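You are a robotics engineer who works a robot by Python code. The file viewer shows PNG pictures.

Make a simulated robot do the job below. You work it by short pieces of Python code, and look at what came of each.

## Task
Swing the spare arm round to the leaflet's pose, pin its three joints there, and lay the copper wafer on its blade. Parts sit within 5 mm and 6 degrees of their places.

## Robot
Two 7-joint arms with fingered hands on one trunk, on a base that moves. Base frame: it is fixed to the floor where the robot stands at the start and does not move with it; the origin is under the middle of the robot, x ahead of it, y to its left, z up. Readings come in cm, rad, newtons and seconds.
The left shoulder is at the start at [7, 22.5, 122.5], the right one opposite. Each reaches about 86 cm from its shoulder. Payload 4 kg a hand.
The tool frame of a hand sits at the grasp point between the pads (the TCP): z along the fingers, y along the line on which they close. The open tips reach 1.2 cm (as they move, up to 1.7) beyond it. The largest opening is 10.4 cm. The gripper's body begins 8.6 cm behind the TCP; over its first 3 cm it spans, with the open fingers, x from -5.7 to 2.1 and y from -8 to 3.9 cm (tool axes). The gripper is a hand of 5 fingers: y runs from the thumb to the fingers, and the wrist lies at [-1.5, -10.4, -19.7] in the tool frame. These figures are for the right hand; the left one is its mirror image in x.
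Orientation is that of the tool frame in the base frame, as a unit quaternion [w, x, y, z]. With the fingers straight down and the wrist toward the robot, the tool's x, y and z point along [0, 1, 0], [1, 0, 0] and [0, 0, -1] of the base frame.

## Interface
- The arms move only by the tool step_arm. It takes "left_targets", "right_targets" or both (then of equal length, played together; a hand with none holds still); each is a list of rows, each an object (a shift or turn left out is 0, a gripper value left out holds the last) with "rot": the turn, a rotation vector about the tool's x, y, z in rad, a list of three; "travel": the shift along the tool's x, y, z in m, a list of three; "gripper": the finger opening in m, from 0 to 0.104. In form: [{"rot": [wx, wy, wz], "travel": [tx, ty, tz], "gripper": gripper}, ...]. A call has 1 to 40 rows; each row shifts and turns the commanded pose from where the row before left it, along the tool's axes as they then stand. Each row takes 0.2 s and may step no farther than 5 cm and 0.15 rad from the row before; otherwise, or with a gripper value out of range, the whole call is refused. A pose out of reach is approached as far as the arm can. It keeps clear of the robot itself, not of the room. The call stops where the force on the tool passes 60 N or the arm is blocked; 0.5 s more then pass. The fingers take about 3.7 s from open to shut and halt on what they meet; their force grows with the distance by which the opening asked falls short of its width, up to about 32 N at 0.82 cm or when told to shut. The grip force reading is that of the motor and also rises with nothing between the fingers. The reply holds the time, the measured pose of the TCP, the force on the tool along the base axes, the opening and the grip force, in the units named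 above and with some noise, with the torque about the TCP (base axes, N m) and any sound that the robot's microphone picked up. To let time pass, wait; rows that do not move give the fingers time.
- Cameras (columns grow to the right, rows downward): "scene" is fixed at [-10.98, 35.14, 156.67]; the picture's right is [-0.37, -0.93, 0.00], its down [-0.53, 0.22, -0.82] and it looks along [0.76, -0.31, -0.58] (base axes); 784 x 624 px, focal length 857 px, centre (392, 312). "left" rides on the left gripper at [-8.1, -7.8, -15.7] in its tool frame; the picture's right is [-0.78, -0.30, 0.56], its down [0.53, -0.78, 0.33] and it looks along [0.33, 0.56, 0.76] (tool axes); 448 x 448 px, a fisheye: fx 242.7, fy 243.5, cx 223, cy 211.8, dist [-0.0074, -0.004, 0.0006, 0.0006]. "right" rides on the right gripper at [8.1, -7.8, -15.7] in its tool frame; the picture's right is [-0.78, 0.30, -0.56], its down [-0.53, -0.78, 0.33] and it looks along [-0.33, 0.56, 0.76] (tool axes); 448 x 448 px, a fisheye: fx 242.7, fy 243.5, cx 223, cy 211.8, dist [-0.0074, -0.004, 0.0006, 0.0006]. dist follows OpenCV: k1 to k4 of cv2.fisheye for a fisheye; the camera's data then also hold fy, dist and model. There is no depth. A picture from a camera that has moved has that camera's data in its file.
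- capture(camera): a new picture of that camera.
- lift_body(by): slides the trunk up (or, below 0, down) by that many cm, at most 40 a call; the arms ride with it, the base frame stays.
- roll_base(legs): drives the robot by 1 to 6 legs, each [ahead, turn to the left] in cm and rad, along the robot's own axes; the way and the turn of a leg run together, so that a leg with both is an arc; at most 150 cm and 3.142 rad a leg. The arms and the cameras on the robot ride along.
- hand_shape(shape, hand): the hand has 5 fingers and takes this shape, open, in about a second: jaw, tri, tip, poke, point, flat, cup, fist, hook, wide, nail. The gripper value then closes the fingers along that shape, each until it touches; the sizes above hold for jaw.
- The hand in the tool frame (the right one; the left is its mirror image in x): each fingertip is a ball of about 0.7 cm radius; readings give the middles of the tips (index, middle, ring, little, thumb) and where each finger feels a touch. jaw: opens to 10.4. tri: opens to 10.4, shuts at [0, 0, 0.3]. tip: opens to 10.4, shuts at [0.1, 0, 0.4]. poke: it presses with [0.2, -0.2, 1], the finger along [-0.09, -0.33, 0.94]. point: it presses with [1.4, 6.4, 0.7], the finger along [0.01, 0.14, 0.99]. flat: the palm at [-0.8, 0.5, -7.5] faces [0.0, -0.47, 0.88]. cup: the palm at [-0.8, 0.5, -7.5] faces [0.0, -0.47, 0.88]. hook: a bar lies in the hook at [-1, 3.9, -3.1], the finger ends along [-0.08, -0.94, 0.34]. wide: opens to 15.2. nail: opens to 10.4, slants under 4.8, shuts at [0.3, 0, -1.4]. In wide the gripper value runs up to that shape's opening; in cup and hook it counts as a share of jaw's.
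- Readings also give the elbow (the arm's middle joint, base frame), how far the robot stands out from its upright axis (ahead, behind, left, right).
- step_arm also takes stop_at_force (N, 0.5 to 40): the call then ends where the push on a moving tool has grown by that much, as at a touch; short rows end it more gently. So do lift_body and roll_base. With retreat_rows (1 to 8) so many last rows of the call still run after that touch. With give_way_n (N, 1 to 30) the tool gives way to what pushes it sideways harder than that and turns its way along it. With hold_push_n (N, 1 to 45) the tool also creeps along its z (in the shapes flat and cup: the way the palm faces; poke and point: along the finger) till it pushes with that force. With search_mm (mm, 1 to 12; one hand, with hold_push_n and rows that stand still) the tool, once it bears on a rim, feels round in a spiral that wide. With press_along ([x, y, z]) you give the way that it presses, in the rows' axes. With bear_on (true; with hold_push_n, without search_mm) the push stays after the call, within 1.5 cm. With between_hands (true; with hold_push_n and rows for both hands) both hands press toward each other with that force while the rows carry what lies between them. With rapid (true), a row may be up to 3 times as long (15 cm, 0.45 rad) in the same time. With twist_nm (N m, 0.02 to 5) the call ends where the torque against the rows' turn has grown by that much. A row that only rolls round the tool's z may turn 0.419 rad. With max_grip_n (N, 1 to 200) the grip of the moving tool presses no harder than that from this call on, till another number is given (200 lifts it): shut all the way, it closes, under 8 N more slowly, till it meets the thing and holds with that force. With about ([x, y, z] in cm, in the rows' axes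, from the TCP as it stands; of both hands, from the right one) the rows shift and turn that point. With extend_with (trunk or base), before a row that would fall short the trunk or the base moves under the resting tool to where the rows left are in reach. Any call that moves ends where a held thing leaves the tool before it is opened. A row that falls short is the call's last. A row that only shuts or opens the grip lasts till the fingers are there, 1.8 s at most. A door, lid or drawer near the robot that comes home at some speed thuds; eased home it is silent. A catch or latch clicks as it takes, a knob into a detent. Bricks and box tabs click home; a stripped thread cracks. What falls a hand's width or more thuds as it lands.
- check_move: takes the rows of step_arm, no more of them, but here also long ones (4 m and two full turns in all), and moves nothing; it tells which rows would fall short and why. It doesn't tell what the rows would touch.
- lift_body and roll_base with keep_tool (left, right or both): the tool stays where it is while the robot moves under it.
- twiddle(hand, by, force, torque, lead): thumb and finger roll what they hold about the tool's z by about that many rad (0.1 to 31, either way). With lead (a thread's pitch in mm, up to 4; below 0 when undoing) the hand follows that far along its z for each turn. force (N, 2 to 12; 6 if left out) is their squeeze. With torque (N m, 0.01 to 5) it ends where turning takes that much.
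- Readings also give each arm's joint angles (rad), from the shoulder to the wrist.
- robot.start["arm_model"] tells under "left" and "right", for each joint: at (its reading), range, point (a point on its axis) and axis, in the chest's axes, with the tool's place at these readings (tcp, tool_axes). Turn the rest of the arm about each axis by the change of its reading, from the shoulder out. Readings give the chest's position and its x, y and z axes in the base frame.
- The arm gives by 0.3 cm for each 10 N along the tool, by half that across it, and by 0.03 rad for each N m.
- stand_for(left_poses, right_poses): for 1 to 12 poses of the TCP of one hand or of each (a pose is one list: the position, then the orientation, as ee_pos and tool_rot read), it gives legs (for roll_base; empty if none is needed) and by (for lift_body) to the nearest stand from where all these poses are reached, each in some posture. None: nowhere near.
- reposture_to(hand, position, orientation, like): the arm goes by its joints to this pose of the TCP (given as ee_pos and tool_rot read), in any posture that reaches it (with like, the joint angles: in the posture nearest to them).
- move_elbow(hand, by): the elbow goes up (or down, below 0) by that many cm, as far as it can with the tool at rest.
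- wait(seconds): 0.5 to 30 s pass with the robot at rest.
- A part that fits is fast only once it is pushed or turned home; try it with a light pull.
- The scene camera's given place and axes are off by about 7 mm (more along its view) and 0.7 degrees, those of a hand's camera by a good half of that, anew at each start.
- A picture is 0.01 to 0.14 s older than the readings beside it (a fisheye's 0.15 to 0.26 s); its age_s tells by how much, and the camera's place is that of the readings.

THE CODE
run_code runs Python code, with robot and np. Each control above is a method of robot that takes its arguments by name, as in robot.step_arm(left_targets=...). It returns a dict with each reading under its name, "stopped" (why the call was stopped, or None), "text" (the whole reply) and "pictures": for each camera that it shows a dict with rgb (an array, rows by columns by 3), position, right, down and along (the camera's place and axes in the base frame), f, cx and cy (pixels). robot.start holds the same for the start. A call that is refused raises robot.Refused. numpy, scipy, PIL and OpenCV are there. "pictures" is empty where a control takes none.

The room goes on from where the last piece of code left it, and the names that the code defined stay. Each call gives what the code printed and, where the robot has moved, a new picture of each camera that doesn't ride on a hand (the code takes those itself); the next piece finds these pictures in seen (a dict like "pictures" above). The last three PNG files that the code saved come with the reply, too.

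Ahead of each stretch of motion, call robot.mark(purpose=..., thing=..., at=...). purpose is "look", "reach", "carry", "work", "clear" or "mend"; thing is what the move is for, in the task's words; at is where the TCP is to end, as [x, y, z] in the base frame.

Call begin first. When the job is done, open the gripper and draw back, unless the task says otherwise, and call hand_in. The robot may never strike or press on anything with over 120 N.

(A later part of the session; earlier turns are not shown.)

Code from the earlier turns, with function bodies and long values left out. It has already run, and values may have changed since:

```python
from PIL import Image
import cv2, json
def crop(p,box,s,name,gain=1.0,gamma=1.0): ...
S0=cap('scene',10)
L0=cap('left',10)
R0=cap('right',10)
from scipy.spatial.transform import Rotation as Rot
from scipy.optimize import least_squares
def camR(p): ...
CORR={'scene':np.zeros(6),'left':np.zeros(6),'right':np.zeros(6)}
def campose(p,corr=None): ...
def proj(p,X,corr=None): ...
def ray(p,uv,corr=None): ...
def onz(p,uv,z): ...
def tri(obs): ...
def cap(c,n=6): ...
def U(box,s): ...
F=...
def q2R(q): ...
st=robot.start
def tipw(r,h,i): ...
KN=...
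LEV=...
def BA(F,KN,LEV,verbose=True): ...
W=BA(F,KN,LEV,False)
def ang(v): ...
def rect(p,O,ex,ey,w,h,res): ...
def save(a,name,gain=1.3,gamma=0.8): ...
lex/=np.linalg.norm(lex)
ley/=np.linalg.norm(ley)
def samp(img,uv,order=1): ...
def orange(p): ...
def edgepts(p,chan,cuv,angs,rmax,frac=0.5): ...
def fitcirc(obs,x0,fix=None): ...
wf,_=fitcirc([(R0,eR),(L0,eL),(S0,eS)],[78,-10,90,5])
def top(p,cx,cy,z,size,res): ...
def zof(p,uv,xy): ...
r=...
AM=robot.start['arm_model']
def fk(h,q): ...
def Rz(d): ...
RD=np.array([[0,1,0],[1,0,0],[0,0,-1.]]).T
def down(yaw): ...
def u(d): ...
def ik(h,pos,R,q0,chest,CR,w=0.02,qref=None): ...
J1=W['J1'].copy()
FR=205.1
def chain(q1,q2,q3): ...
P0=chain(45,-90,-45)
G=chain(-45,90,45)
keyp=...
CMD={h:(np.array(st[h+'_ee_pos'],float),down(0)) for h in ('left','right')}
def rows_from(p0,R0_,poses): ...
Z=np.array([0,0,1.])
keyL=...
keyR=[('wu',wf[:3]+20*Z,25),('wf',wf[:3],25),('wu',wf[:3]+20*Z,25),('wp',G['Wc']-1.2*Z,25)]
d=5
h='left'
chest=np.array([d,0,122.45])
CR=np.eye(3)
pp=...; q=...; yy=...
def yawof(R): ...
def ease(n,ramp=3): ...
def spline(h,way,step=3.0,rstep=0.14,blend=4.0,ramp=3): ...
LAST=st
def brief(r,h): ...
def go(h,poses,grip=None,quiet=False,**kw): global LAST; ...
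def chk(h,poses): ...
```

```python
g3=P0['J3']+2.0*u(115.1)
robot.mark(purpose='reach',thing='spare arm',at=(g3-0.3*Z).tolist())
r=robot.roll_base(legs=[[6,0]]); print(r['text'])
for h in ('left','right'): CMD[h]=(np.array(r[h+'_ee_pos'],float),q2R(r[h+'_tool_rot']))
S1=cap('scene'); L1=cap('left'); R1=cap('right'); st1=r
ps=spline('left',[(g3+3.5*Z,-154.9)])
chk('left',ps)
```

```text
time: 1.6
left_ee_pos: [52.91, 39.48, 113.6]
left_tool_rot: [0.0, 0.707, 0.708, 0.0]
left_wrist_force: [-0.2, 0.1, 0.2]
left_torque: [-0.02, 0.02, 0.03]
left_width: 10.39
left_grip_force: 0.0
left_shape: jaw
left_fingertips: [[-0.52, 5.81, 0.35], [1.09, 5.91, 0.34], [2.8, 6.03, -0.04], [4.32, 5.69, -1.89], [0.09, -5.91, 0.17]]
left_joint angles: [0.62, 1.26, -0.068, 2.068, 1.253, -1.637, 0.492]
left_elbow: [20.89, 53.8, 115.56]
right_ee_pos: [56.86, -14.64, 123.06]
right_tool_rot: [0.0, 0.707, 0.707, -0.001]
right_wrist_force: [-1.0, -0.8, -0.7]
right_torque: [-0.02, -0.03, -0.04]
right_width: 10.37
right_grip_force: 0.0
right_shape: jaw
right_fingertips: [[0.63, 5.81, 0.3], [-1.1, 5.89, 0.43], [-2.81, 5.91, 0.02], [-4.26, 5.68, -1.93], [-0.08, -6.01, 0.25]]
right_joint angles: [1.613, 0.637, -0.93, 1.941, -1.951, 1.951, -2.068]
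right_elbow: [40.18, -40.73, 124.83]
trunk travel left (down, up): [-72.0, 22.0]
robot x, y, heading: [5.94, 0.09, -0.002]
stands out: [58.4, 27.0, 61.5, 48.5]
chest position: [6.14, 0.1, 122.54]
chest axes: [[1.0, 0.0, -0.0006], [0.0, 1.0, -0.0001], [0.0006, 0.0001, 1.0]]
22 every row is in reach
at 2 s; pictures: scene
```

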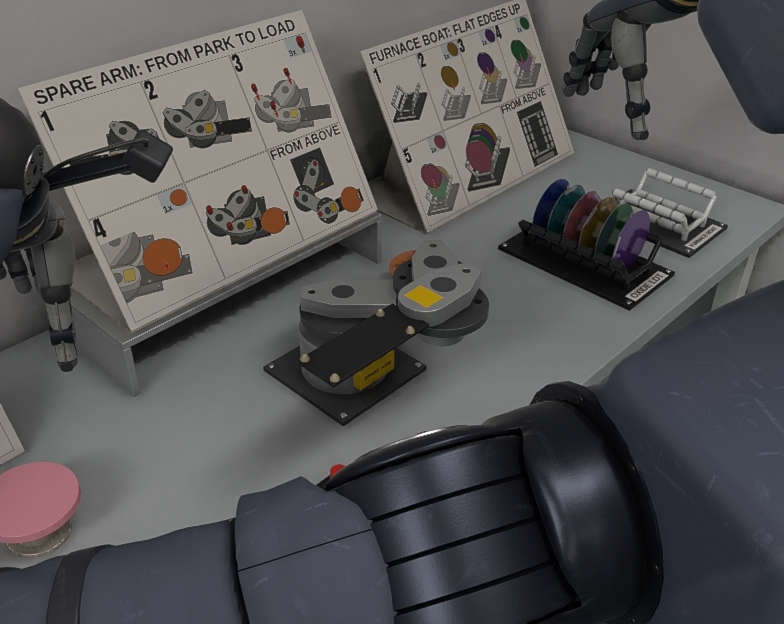

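```python
r=go('left',ps,grip=7.2); st2=r
S2=cap('scene'); L2=cap('left'); R2=cap('right')
crop(L2,(0,0,448,448),3,'a.png',1.2,0.8); crop(R2,(0,0,448,448),3,'b.png',1.2,0.8)
```

```text
t 6.4 stopped None | pos [55.38, 4.22, 109.63] yaw -154.84 z [-0.005  0.003] | cmd [ 55.77   4.28 109.44] -154.9
left_wrist_force: [-0.7, -0.7, 0.1]
left_torque: [0.0, 0.03, -0.04]
left_width: 7.17
left_grip_force: 0.2
left_shape: jaw
left_fingertips: [[-0.57, 4.33, 0.43], [1.19, 4.32, 0.38], [2.75, 4.44, 0.01], [4.22, 4.11, -1.24], [0.03, -4.28, 0.36]]
left_joint angles: [1.564, 0.283, -1.337, 1.199, 2.143, -1.881, -1.618]
left_elbow: [45.4, 30.09, 122.73]
left joints allow a turn about the tool's z of: [1.222, -4.887]
at 6 s; pictures: scene, a.png, b.png
```

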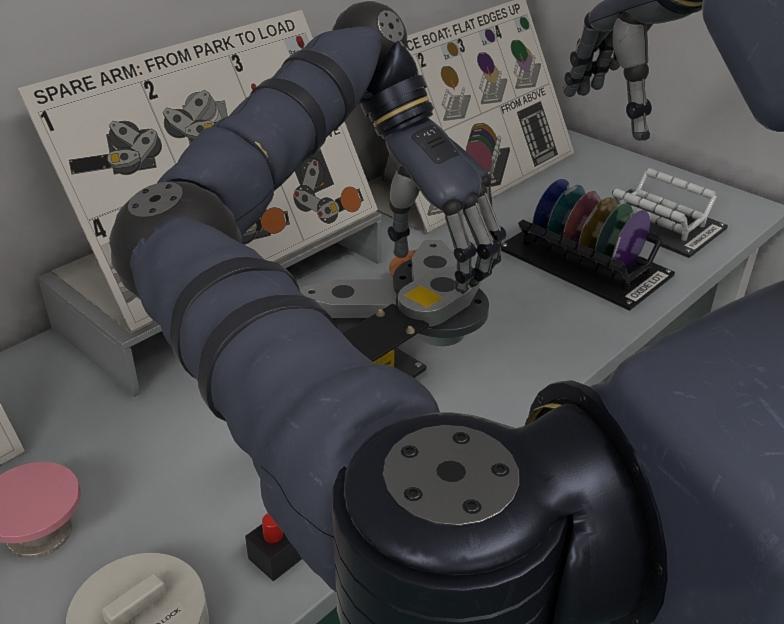

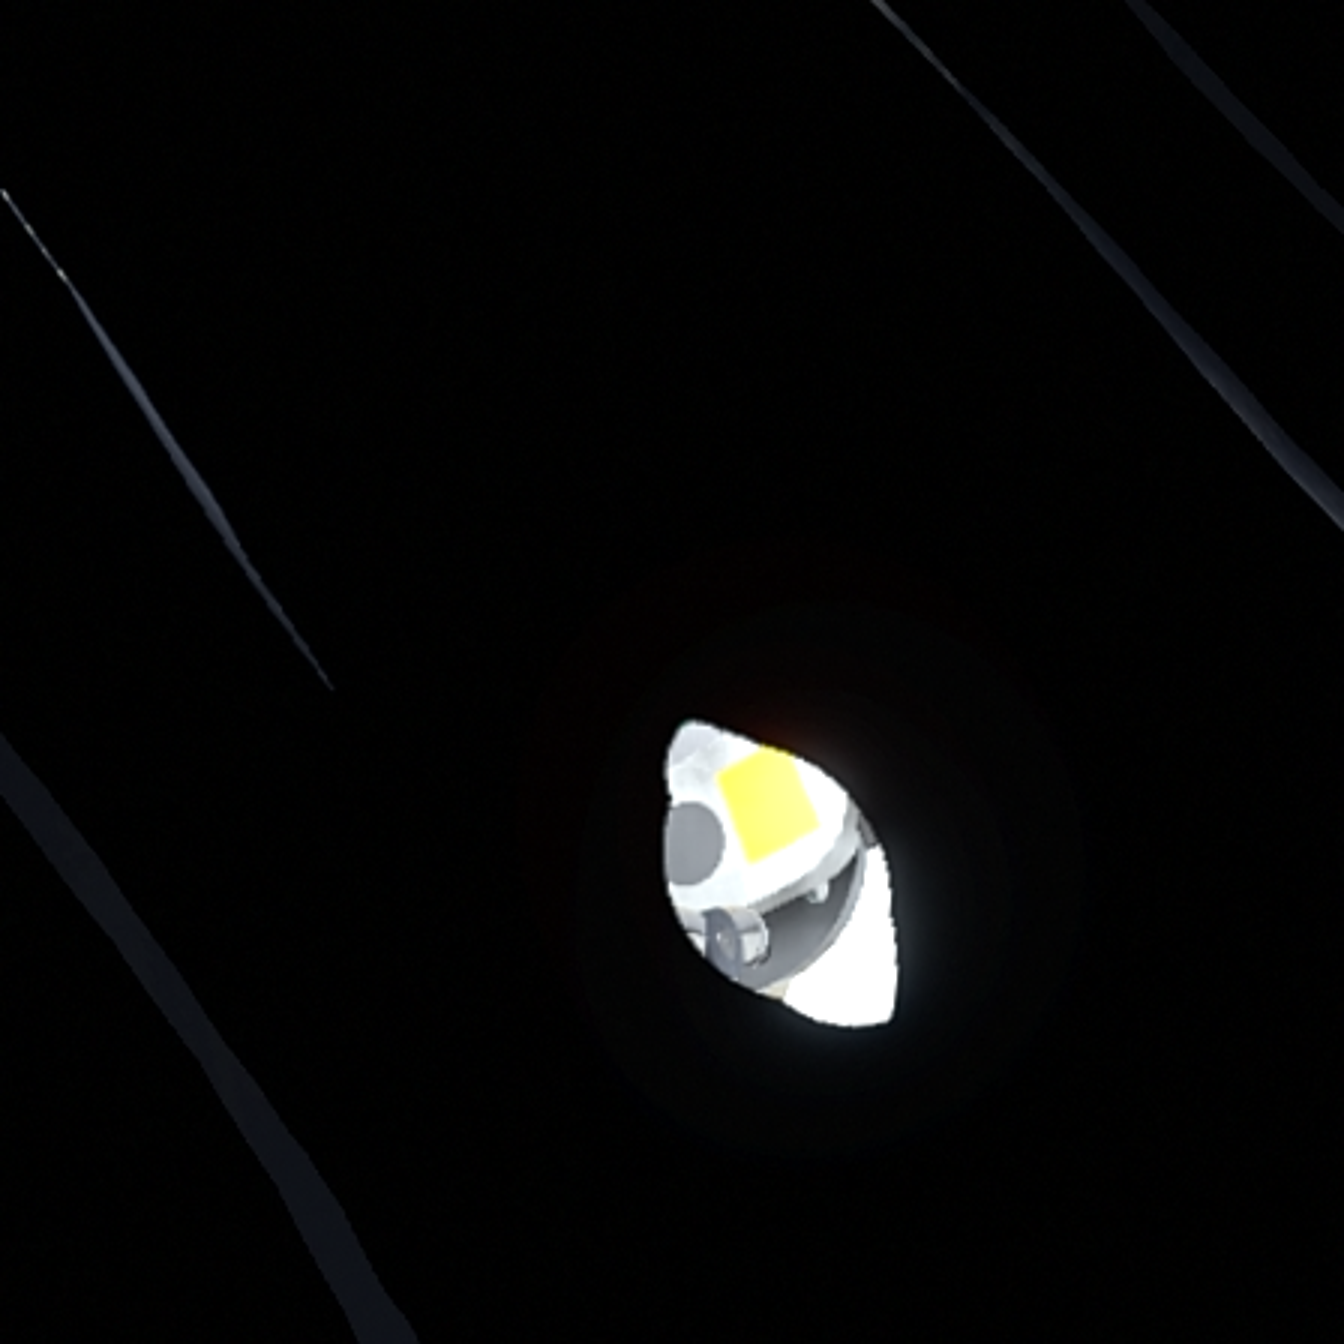

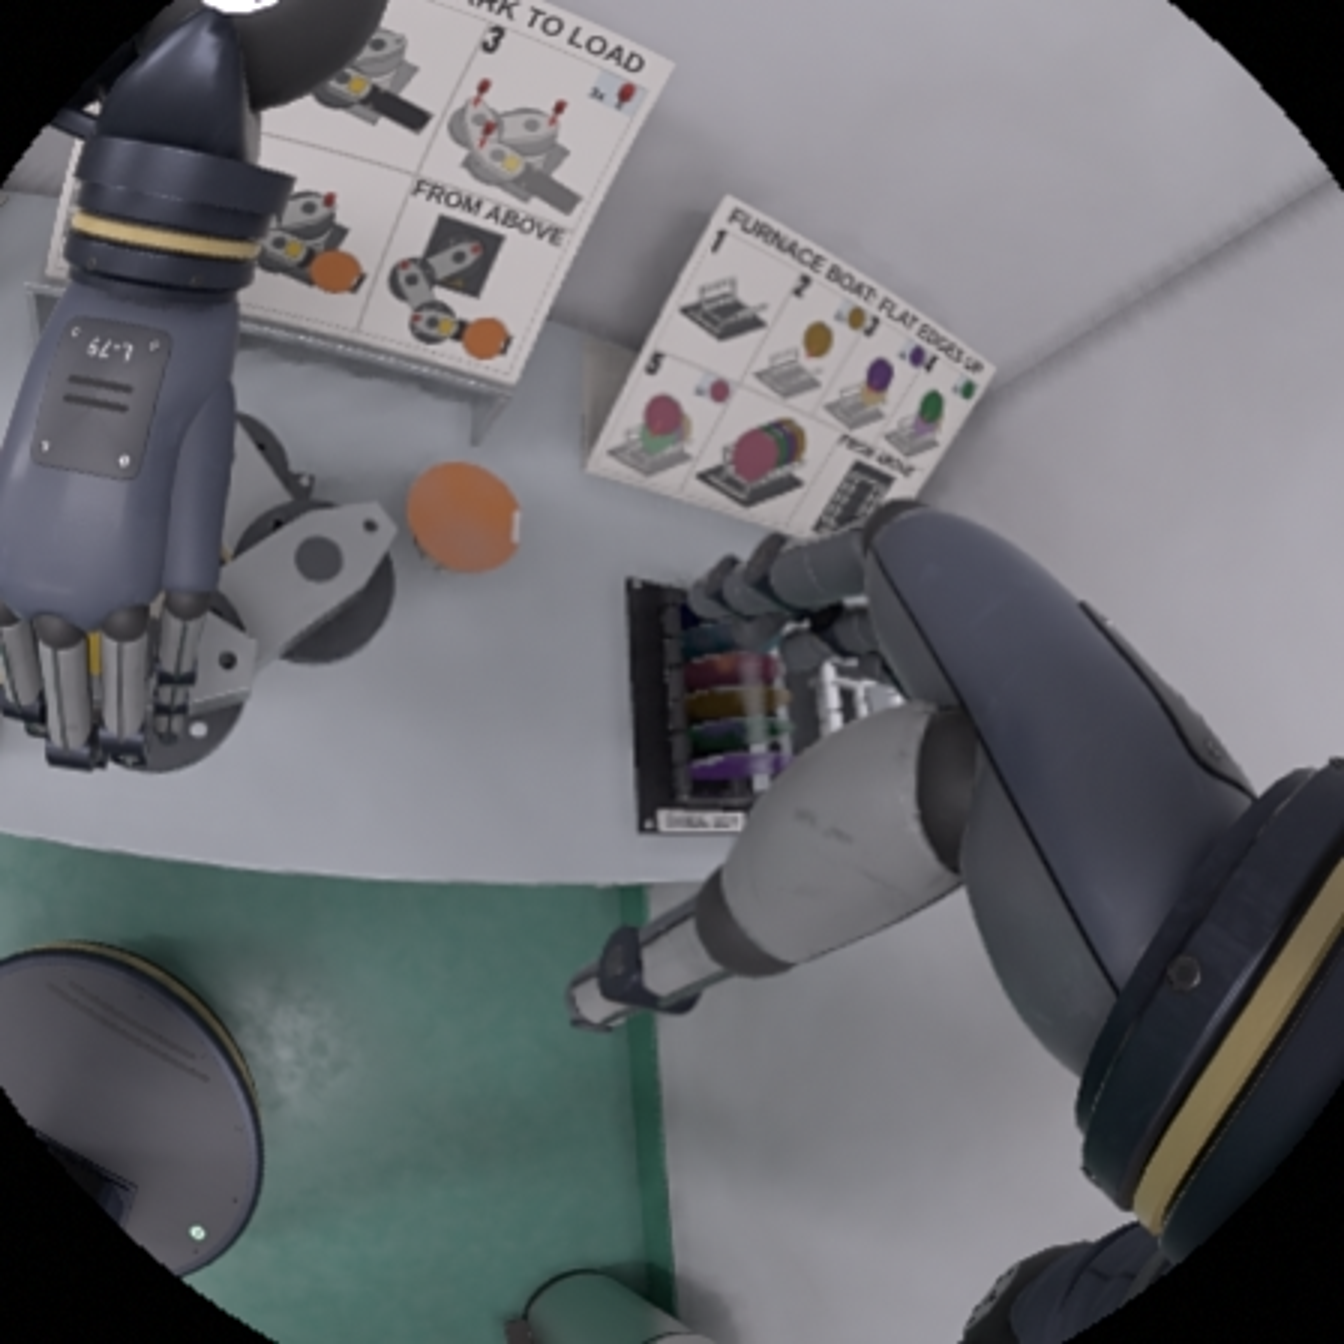

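```python
for p,s_,h in ((L0,st,'left'),(L1,st1,'left'),(L2,st2,'left'),(R0,st,'right'),(R1,st1,'right'),(R2,st2,'right')):
    R=q2R(s_[h+'_tool_rot']); print(h,(R.T@(p['position']-np.array(s_[h+'_ee_pos']))).round(2),(R.T@camR(p)).T.round(4).tolist())
print(st2['text'])
HE={'left':(np.array([-8.1,-7.8,-15.7]),np.array([[-0.7767,-0.2962,0.5558],[0.5345,-0.7768,0.333],[0.3333,0.5557,0.7617]]).T),
    'right':(np.array([8.1,-7.8,-15.7]),np.array([[-0.7767,0.2962,-0.5558],[-0.5345,-0.7768,0.333],[-0.3333,0.5557,0.7617]]).T)}
def toolof(p):
    t,Rc=HE[p['name']]; R=camR(p)@Rc.T; u_,s_,vt=np.linalg.svd(R); R=u_@vt; return p['position']-R@t,R
for p in (L0,L1,L2,cap('left',1),R0,R1,R2): t,R=toolof(p); print(t.round(2),round(yawof(R),2),R[:2,2].round(4))
def mark_img(p,box,s,name,pts,gain=1.3,gamma=0.8,lines=()):
    im=np.array(crop(p,box,s,name,gain,gamma))
    for X in pts:
        uv=(proj(p,X)[0]+.5-np.array(box[:2]))*s; cv2.drawMarker(im,(int(round(uv[0])),int(round(uv[1]))),(0,255,0),cv2.MARKER_CROSS,12,1)
    for Lx in lines:
        uv=(proj(p,Lx)+.5-np.array(box[:2]))*s; cv2.polylines(im,[np.round(uv).astype(np.int32)],False,(0,255,255),1,cv2.LINE_AA)
    Image.fromarray(im).save(name)
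mark_img(S2,(370,200,520,350),9,'a.png',[tipw(st2,'left',i) for i in range(5)])
mark_img(L2,(210,230,310,350),10,'b.png',[tipw(st2,'left',4)]+[W[k] for k in ('J3','y1','y2','y3','y4')],1,1.5)
```

```text
left [ -8.21  -7.9  -15.97] [[-0.7761, -0.2969, 0.5564], [0.5353, -0.7766, 0.3322], [0.3334, 0.5556, 0.7616]]
left [ -8.25  -7.81 -15.89] [[-0.7765, -0.2987, 0.5549], [0.5357, -0.7765, 0.3317], [0.3318, 0.5548, 0.7629]]
left [ -8.17  -7.78 -15.71] [[-0.7759, -0.295, 0.5577], [0.5348, -0.7765, 0.3333], [0.3347, 0.5568, 0.7602]]
right [  8.01  -7.86 -15.62] [[-0.7777, 0.2972, -0.5539], [-0.5343, -0.7768, 0.3334], [-0.3312, 0.5552, 0.7629]]
right [  8.17  -7.72 -15.67] [[-0.7765, 0.2954, -0.5566], [-0.5342, -0.7771, 0.3328], [-0.3343, 0.5557, 0.7612]]
right [  7.99  -7.6  -15.72] [[-0.7772, 0.2973, -0.5546], [-0.534, -0.7778, 0.3315], [-0.3328, 0.5538, 0.7633]]
time: 6.4
left_ee_pos: [55.38, 4.22, 109.63]
left_tool_rot: [0.0, 0.844, -0.536, -0.003]
left_wrist_force: [-0.7, -0.7, 0.1]
left_torque: [0.0, 0.03, -0.04]
left_width: 7.17
left_grip_force: 0.2
left_shape: jaw
left_fingertips: [[-0.57, 4.33, 0.43], [1.19, 4.32, 0.38], [2.75, 4.44, 0.01], [4.22, 4.11, -1.24], [0.03, -4.28, 0.36]]
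left_joint angles: [1.564, 0.283, -1.337, 1.199, 2.143, -1.881, -1.618]
left_elbow: [45.4, 30.09, 122.73]
right_ee_pos: [56.79, -14.53, 122.97]
right_tool_rot: [0.001, 0.707, 0.707, 0.0]
right_wrist_force: [-0.6, 0.6, -0.4]
right_torque: [-0.01, 0.03, 0.06]
right_width: 10.37
right_grip_force: 0.0
right_shape: jaw
right_fingertips: [[0.63, 5.81, 0.3], [-1.1, 5.89, 0.43], [-2.81, 5.91, 0.02], [-4.26, 5.68, -1.93], [-0.08, -6.01, 0.25]]
right_joint angles: [1.607, 0.637, -0.932, 1.944, -1.955, 1.95, -2.066]
right_elbow: [40.7, -40.68, 125.05]
left joints allow a turn about the tool's z of: [1.222, -4.887]
trunk travel left (down, up): [-72.0, 22.0]
robot x, y, heading: [5.91, 0.09, -0.002]
stands out: [65.9, 27.0, 37.4, 48.6]
chest position: [6.13, 0.06, 122.57]
chest axes: [[1.0, 0.0001, -0.0003], [-0.0001, 1.0, 0.0001], [0.0003, -0.0001, 1.0]]
[ 46.63  39.36 113.85] 0.04 [-0.0004  0.0008]
[ 52.88  39.31 113.77] -0.02 [-0.002  -0.0005]
[ 55.33   4.24 109.67] -154.82 [-0.0058  0.0009]
[ 55.33   4.24 109.67] -154.82 [-0.0058  0.0009]
[ 50.68 -14.59 122.96] 0.04 [0.0005 0.0007]
[ 56.94 -14.59 123.04] -0.04 [-0.001  -0.0022]
[ 56.95 -14.63 122.97] -0.02 [-0.001  -0.0007]
at 6 s; pictures: a.png, b.png
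```

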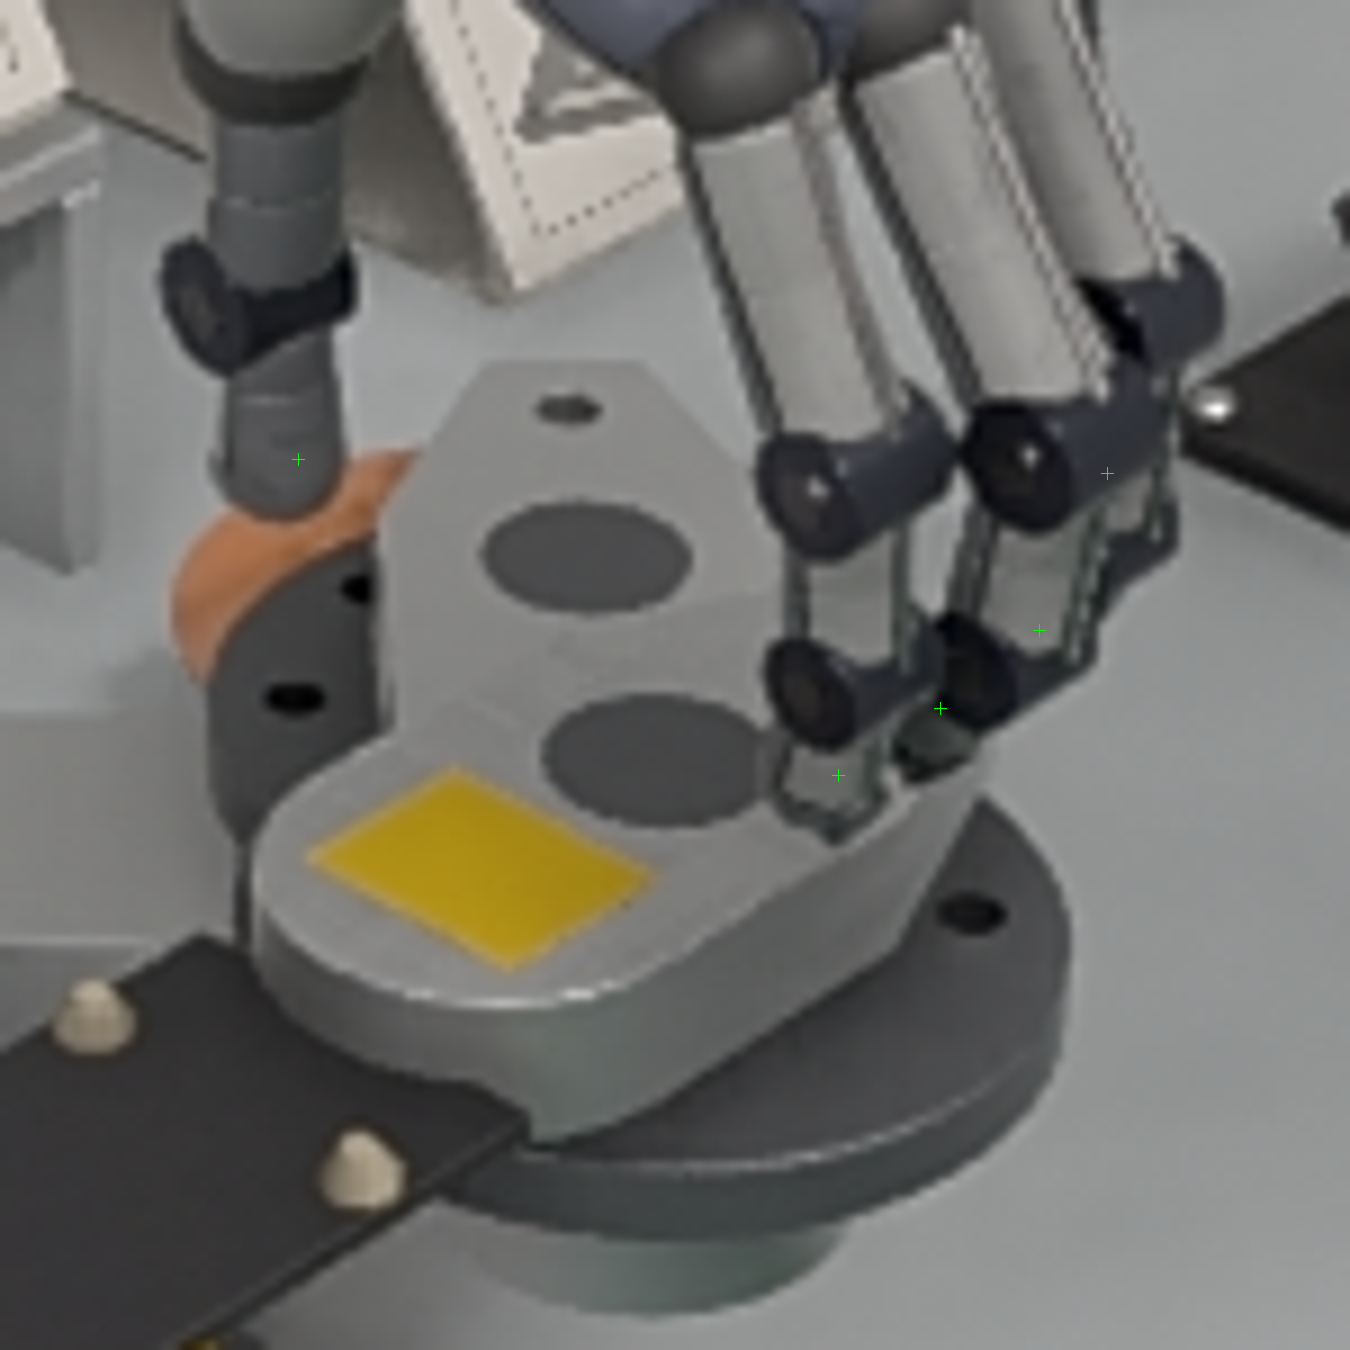

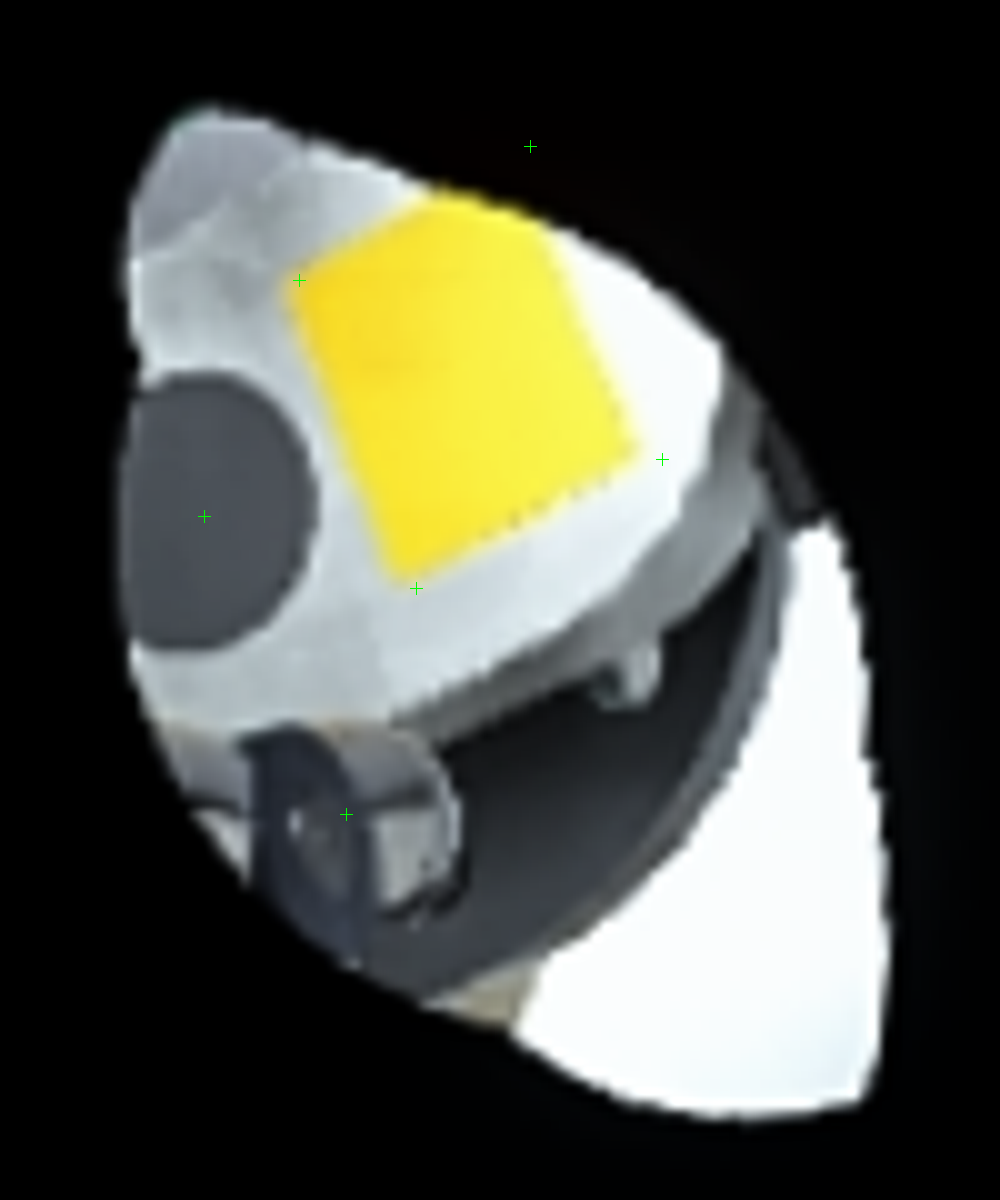

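```python
from scipy.ndimage import gaussian_filter
from scipy.sparse import lil_matrix
def fuse(p,r):
    h=p['name']; t,R=toolof(p); R2_=q2R(r[h+'_tool_rot']); t=(t+np.array(r[h+'_ee_pos']))/2
    R=R@Rot.from_rotvec(Rot.from_matrix(R.T@R2_).as_rotvec()*0.4).as_matrix()
    p['tcp']=t;p['Rt']=R; p['position']=t+R@HE[h][0]; M=R@HE[h][1]; p['right'],p['down'],p['along']=M.T; p['R']=camR(p); p['n']=np.zeros(6); return p
for p,s_ in ((L0,st),(L1,st1),(L2,st2),(R0,st),(R1,st1),(R2,st2)): fuse(p,s_)
def campose(p,corr=None):
    c=(CORR[p['name']]+p.get('n',0)) if corr is None else corr
    if 'R' not in p: p['R']=camR(p)
    R=p['R']; return np.array(p['position'],float)+R@c[:3], R@Rot.from_rotvec(c[3:]).as_matrix()
LEAF=['lx','d2a','d2b','d5a','d5b','d6a','d6b','y4b','d1b']
FLAT=['J1','H1','J2','H2','J3','H3','y1','y2','y3','y4','s1','s2','s3','o1','o2','o3']
fn=np.cross(W['fw2']-W['fTL'],W['fBL']-W['fTL']); fn/=np.linalg.norm(fn); fex=np.cross(fn,Z); fex/=np.linalg.norm(fex); fey=np.cross(fn,fex)
def plane(k):
    if k in LEAF: return lex,ley,2.2
    if k.startswith('fw'): return fex,fey,2.5
    return np.array([1.,0,0]),np.array([0,1.,0]),{'J':1.7,'H':.8,'y':.7,'s':.6,'o':.6}[k[0]]
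def match(p,X,ex,ey,hw,ref=None,Xr=None,exr=None,eyr=None,sr=0.8,res=15):
    ref=S0 if ref is None else ref; Xr=X if Xr is None else Xr; exr=ex if exr is None else exr; eyr=ey if eyr is None else eyr
    uv=proj(p,X)[0]; H_,W_=p['rgb'].shape[:2]
    if not(6<uv[0]<W_-6 and 6<uv[1]<H_-6): return None,0,None
    T=rect(ref,Xr-hw*(exr+eyr),exr,eyr,2*hw,2*hw,res); I=rect(p,X-(hw+sr)*(ex+ey),ex,ey,2*(hw+sr),2*(hw+sr),res)
    T=gaussian_filter(T,(1.5,1.5,0)); I=gaussian_filter(I,(1,1,0))
    m=cv2.matchTemplate(I.astype(np.float32),T.astype(np.float32),cv2.TM_CCOEFF_NORMED); j,i=np.unravel_index(m.argmax(),m.shape)
    if not(0<i<m.shape[1]-1 and 0<j<m.shape[0]-1): return None,0,None
    sub=lambda a,b,c:0.5*(a-c)/(a-2*b+c)
    dx=(i+sub(*m[j,i-1:i+2]))/res-sr; dy=(j+sub(*m[j-1:j+2,i]))/res-sr
    Y=X+dx*ex+dy*ey
    return proj(p,Y)[0],m[j,i],Y
def addview(p,keys,thr=0.9):
    out=[]
    for k in keys:
        uv,sc_,_=match(p,W[k],*plane(k))
        if uv is not None and sc_>thr:
            F[k]=[o for o in F[k] if o[0] is not p]+[(p,uv)]; out.append((k,tuple((uv-proj(p,W[k])[0]).round(1).tolist())))
    print(p['name'],out)
FW=['fw1','fw2','fw3','fw4']
for p in (L1,R1,R2): addview(p,LEAF+FLAT+FW)
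l2=U((210,230),10)
F['y3'].append((L2,l2(275,277))); F['y1'].append((L2,l2(643,452))); F['y2'].append((L2,l2(398,589))); F['J3'].append((L2,l2(186,511)))
s2=U((370,200),9)
KN.append((S2,s2(280,462),tipw(st2,'left',4),1.2))
def BA(F,KN,LEV,show=()):
    keys=list(F); names=['scene','left','right']; pics=[]
    for k in keys:
        for p,uv in F[k]:
            if not any(p is q for q in pics): pics.append(p)
    ob=[([i for i,k in enumerate(keys) for q,uv in F[k] if q is p],np.array([uv for k in keys for q,uv in F[k] if q is p])) for p in pics]
    X0=np.array([W[k] if k in W else tri(F[k])[0] for k in keys]); o=18+6*len(pics); LV=[[keys.index(k) for k in g] for g in LEV]
    def res(x):
        C={n:x[6*i:6*i+6] for i,n in enumerate(names)}; X=x[o:].reshape(-1,3); r=[]
        for n in names: r.append(C[n]/((1 if n=='scene' else .55)*np.array([.45,.45,.8,.008,.008,.008])))
        for i,(p,(ix,uv)) in enumerate(zip(pics,ob)):
            nn=x[18+6*i:24+6*i]; r.append(nn/np.array([.06,.06,.06,.001,.001,.001])*(100 if p['name']=='scene' else 1))
            r.append(((proj(p,X[ix],C[p['name']]+nn)-uv)/0.25).ravel())
        for p,uv,Xk,s in KN: r.append((proj(p,Xk,C[p['name']])[0]-uv)/s)
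        for g in LV: z=X[g,2]; r.append((z-z.mean())/0.03)
        return np.concatenate(r)
    s=least_squares(res,np.r_[np.concatenate([CORR[n] for n in names]),np.concatenate([p.get('n',np.zeros(6)) for p in pics]),X0.ravel()],loss='soft_l1',f_scale=2,x_scale='jac',max_nfev=30)
    sd=np.sqrt(np.diag(np.linalg.inv(s.jac.T@s.jac)))
    for i,n in enumerate(names): CORR[n]=s.x[6*i:6*i+6]; print(n,CORR[n].round(4),sd[6*i:6*i+6].round(3))
    for i,p in enumerate(pics): p['n']=s.x[18+6*i:24+6*i]
    for i,k in enumerate(keys):
        W[k]=s.x[o+3*i:o+3*i+3]
        if k in show: print(k,W[k].round(2),sd[o+3*i:o+3*i+3].round(2))
    print('rms',np.sqrt((s.fun**2).mean()).round(2))
BA(F,KN,LEV,['J1','J2','J3','pinA','pinC','g1'])
for a_,b_ in [('J1','J2'),('H1','J1'),('J2','J3'),('H2','J2'),('H3','J3'),('p1','p3'),('lBL','lBR')]:
    v=W[b_]-W[a_]; print(a_,b_,np.hypot(*v[:2]).round(2),ang(v).round(2))
```

```text
left [('lx', (0.2, -0.4)), ('d2a', (-0.2, -0.5)), ('d2b', (-0.3, -0.5)), ('d5a', (-0.1, -0.4)), ('d5b', (-0.1, -0.3)), ('d6a', (0.2, -0.4)), ('d6b', (0.2, -0.4)), ('y4b', (-0.1, 0.2)), ('d1b', (-0.3, -0.4)), ('J1', (0.7, -0.1)), ('H1', (0.3, -0.1)), ('J2', (0.7, 0.0)), ('H2', (0.7, -0.1)), ('s1', (-0.1, 0.1)), ('s2', (0.3, 0.1)), ('s3', (0.5, 0.1)), ('o1', (-0.1, -0.6))]
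right [('lx', (0.3, -0.4)), ('d2a', (-0.1, -0.9)), ('d2b', (0.0, -0.8)), ('d5a', (0.7, -0.3)), ('d5b', (0.2, -0.3)), ('d6a', (0.6, -0.2)), ('d6b', (0.5, -0.2)), ('y4b', (-0.7, -0.2)), ('d1b', (-0.1, -0.7)), ('J1', (-0.1, 0.3)), ('H1', (-0.1, 0.1)), ('J2', (-0.0, 0.6)), ('H2', (0.4, 0.4)), ('J3', (-0.6, 1.2)), ('H3', (0.1, 1.3)), ('y1', (-0.8, 1.3)), ('y2', (-0.8, 1.2)), ('y3', (-0.7, 1.4)), ('o2', (1.3, 0.4)), ('fw1', (1.5, 0.1)), ('fw2', (1.6, 0.2)), ('fw3', (1.4, 0.1)), ('fw4', (1.2, -0.1))]
right [('lx', (0.3, 0.4)), ('d6a', (0.5, 0.3)), ('d6b', (0.6, 0.3)), ('J2', (0.5, -0.2)), ('H2', (0.8, -0.2)), ('H3', (1.4, -0.7)), ('o2', (0.8, -0.5)), ('fw1', (0.5, 0.4)), ('fw2', (0.3, 0.3)), ('fw3', (0.5, 0.4)), ('fw4', (-0.0, 0.2))]
scene [ 0.1633  0.4036  0.3077 -0.011  -0.0044 -0.0159] [0.182 0.166 0.181 0.002 0.002 0.002]
left [ 0.1299 -0.4353 -0.1986  0.0016 -0.0024  0.0045] [0.069 0.07  0.098 0.002 0.002 0.002]
right [-0.2568 -0.1105  0.2739 -0.0006 -0.0004  0.004 ] [0.096 0.081 0.109 0.002 0.002 0.002]
J1 [70.59  9.   97.68] [0.1  0.06 0.14]
J2 [ 66.87  -1.31 101.86] [0.09 0.07 0.13]
J3 [ 56.5    2.44 106.06] [0.07 0.06 0.11]
pinA [48.83 16.9  91.05] [0.08 0.06 0.15]
pinC [45.04 25.02 91.05] [0.07 0.06 0.15]
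g1 [69.44 47.99 85.63] [0.15 0.12 0.22]
rms 0.62
J1 J2 10.96 -109.86
H1 J1 3.8 -109.78
J2 J3 11.02 160.07
H2 J2 3.75 159.87
H3 J3 3.78 115.05
p1 p3 10.22 114.96
lBL lBR 41.88 -64.97
at 6 s; pictures: none, as the robot has not moved
```

```python
J1=W['J1']+[0.01,0.02,0]; FR=205.05; P0=chain(45,-90,-45); G=chain(-45,90,45)
g3=P0['J3']+2.0*u(115.05)
CMD['left']=(L2['tcp'].copy(),CMD['left'][1])
robot.mark(purpose='reach',thing='spare arm',at=(g3-0.35*Z).tolist())
r=go('left',spline('left',[(g3-0.35*Z,-154.95)],step=1.2,ramp=2),stop_at_force=6)
e=np.array(r['left_ee_pos'])-(g3-0.35*Z); print(e)
if not r['stopped'] and np.abs(e).max()<0.3:
    p,R=CMD['left']; r=go('left',[[p,R,3.5],[p,R,3.5]],max_grip_n=22)
S3=cap('scene'); st3=r
mark_img(S3,(290,200,520,400),6,'a.png',[W[k] for k in ('J3','p1','p2','p3','p4','J2','H1')])
```

```text
t 8.5 stopped None | pos [55.77, 4.15, 105.72] yaw -154.78 z [-0.005  0.003] | cmd [ 55.66   4.24 105.73] -154.95
left_wrist_force: [0.0, -0.1, -0.9]
left_torque: [0.01, -0.01, 0.01]
left_width: 7.17
left_grip_force: 0.1
left_shape: jaw
left_fingertips: [[-0.57, 4.33, 0.43], [1.19, 4.32, 0.38], [2.75, 4.44, 0.01], [4.22, 4.11, -1.24], [0.03, -4.28, 0.36]]
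left_joint angles: [1.497, 0.286, -1.349, 1.201, 2.087, -1.843, -1.658]
left_elbow: [45.14, 30.01, 120.71]
left joints allow a turn about the tool's z of: [1.396, -4.887]
[ 0.10883463 -0.0946344  -0.00842759]
t 10.0 stopped None | pos [55.69, 4.11, 105.69] yaw -154.84 z [-0.005  0.003] | cmd [ 55.66   4.24 105.73] -154.95
left_wrist_force: [-0.7, 0.3, 0.1]
left_mean force: [-1.47, -0.29, 0.06]
left_torque: [0.0, 0.07, -0.03]
left_width: 4.44
left_grip_force: 22.2
left_shape: jaw
left_fingertips: [[-0.59, 3.11, 0.45], [1.13, 3.06, 0.36], [2.81, 3.14, 0.0], [4.3, 2.65, -1.21], [-0.12, -3.16, 0.29]]
left_touch: [[-0.58, 2.54, 0.45], [1.05, 2.64, 0.39], [2.92, 2.62, 0.0], -, [-0.1, -2.86, 0.29]]
left_joint angles: [1.497, 0.286, -1.349, 1.203, 2.089, -1.845, -1.658]
left_elbow: [45.14, 30.01, 120.71]
left joints allow a turn about the tool's z of: [1.396, -4.887]
at 10 s; pictures: scene, a.png
```

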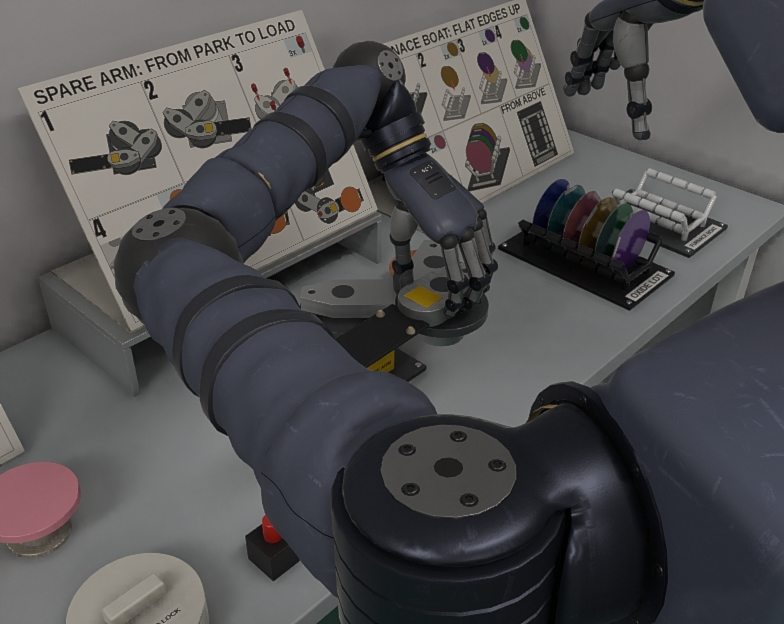

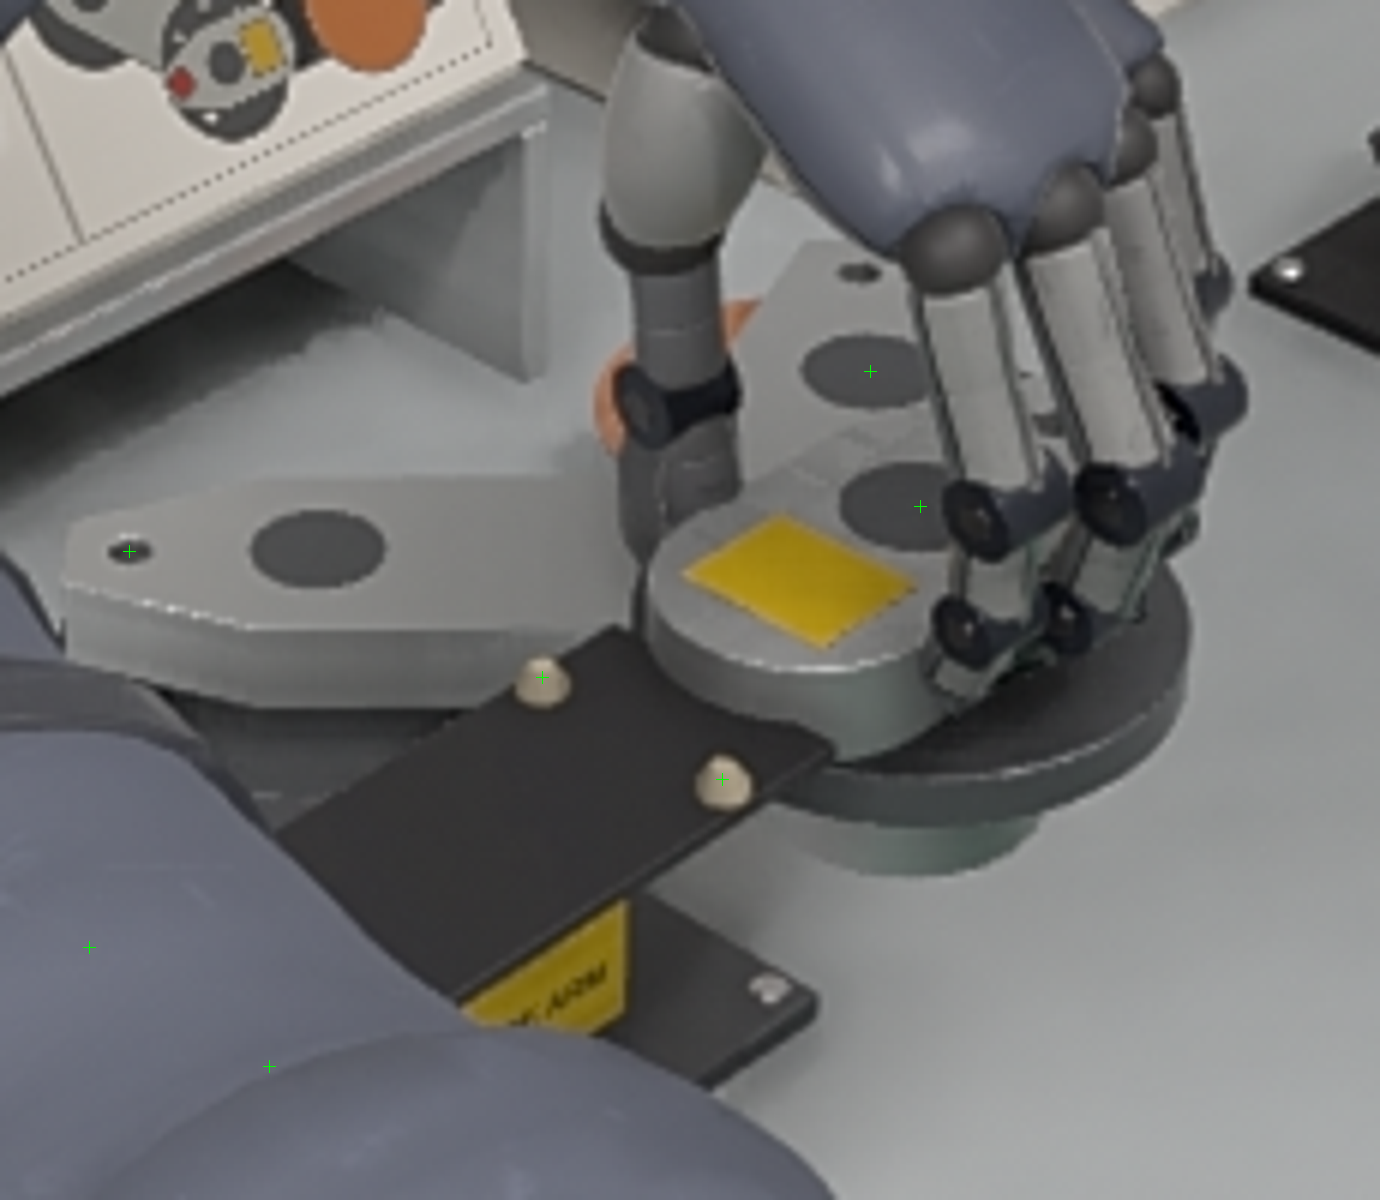

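```python
p,R=CMD['left']; C3=P0['J3']
ps=[[C3+Rz(90*t)@(p-C3),Rz(90*t)@R,None] for t in ease(17)]
chk('left',ps)
robot.mark(purpose='work',thing='spare arm',at=ps[-1][0].tolist())
r=go('left',ps,twist_nm=1.2); st4=r
S4=cap('scene'); L4=fuse(cap('left'),r); R4=fuse(cap('right'),r)
Q=chain(45,-90,45)
def posts(Q):
    d=(Q['Wc']-Q['J3'])/12.5; n=np.cross(Z,d)
    return [Q['Wc']+i*5.115*d+j*2.075*n-0.94*Z for i in(-1,1) for j in(-1,1)]
mark_img(S4,(290,200,620,450),4,'a.png',list(Q.values())+posts(Q))
mark_img(L4,(0,0,448,448),3,'b.png',list(Q.values())+posts(Q))
mark_img(R4,(0,100,224,324),6,'c.png',list(Q.values())+posts(Q))
```

```text
17 every row is in reach
t 13.9 stopped None | pos [54.93, 1.47, 105.74] yaw -65.04 z [-0.001 -0.004] | cmd [ 54.7    1.59 105.73] -64.95
left_wrist_force: [0.4, -2.2, 0.2]
left_torque: [-0.02, -0.01, -0.03]
left_width: 4.36
left_grip_force: 21.6
left_shape: jaw
left_fingertips: [[-0.63, 3.03, 0.45], [1.13, 3.06, 0.36], [2.81, 3.14, 0.0], [4.3, 2.65, -1.21], [0.05, -3.25, 0.27]]
left_touch: [[-0.6, 2.56, 0.4], [1.08, 2.63, 0.45], [2.81, 2.64, -0.03], -, [-0.05, -2.82, 0.34]]
left_joint angles: [1.595, 0.641, -1.508, 1.909, 1.52, -0.993, 0.161]
left_elbow: [40.59, 40.67, 123.11]
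left joints allow a turn about the tool's z of: [2.967, -3.316]
at 14 s; pictures: scene, a.png, b.png, c.png
```

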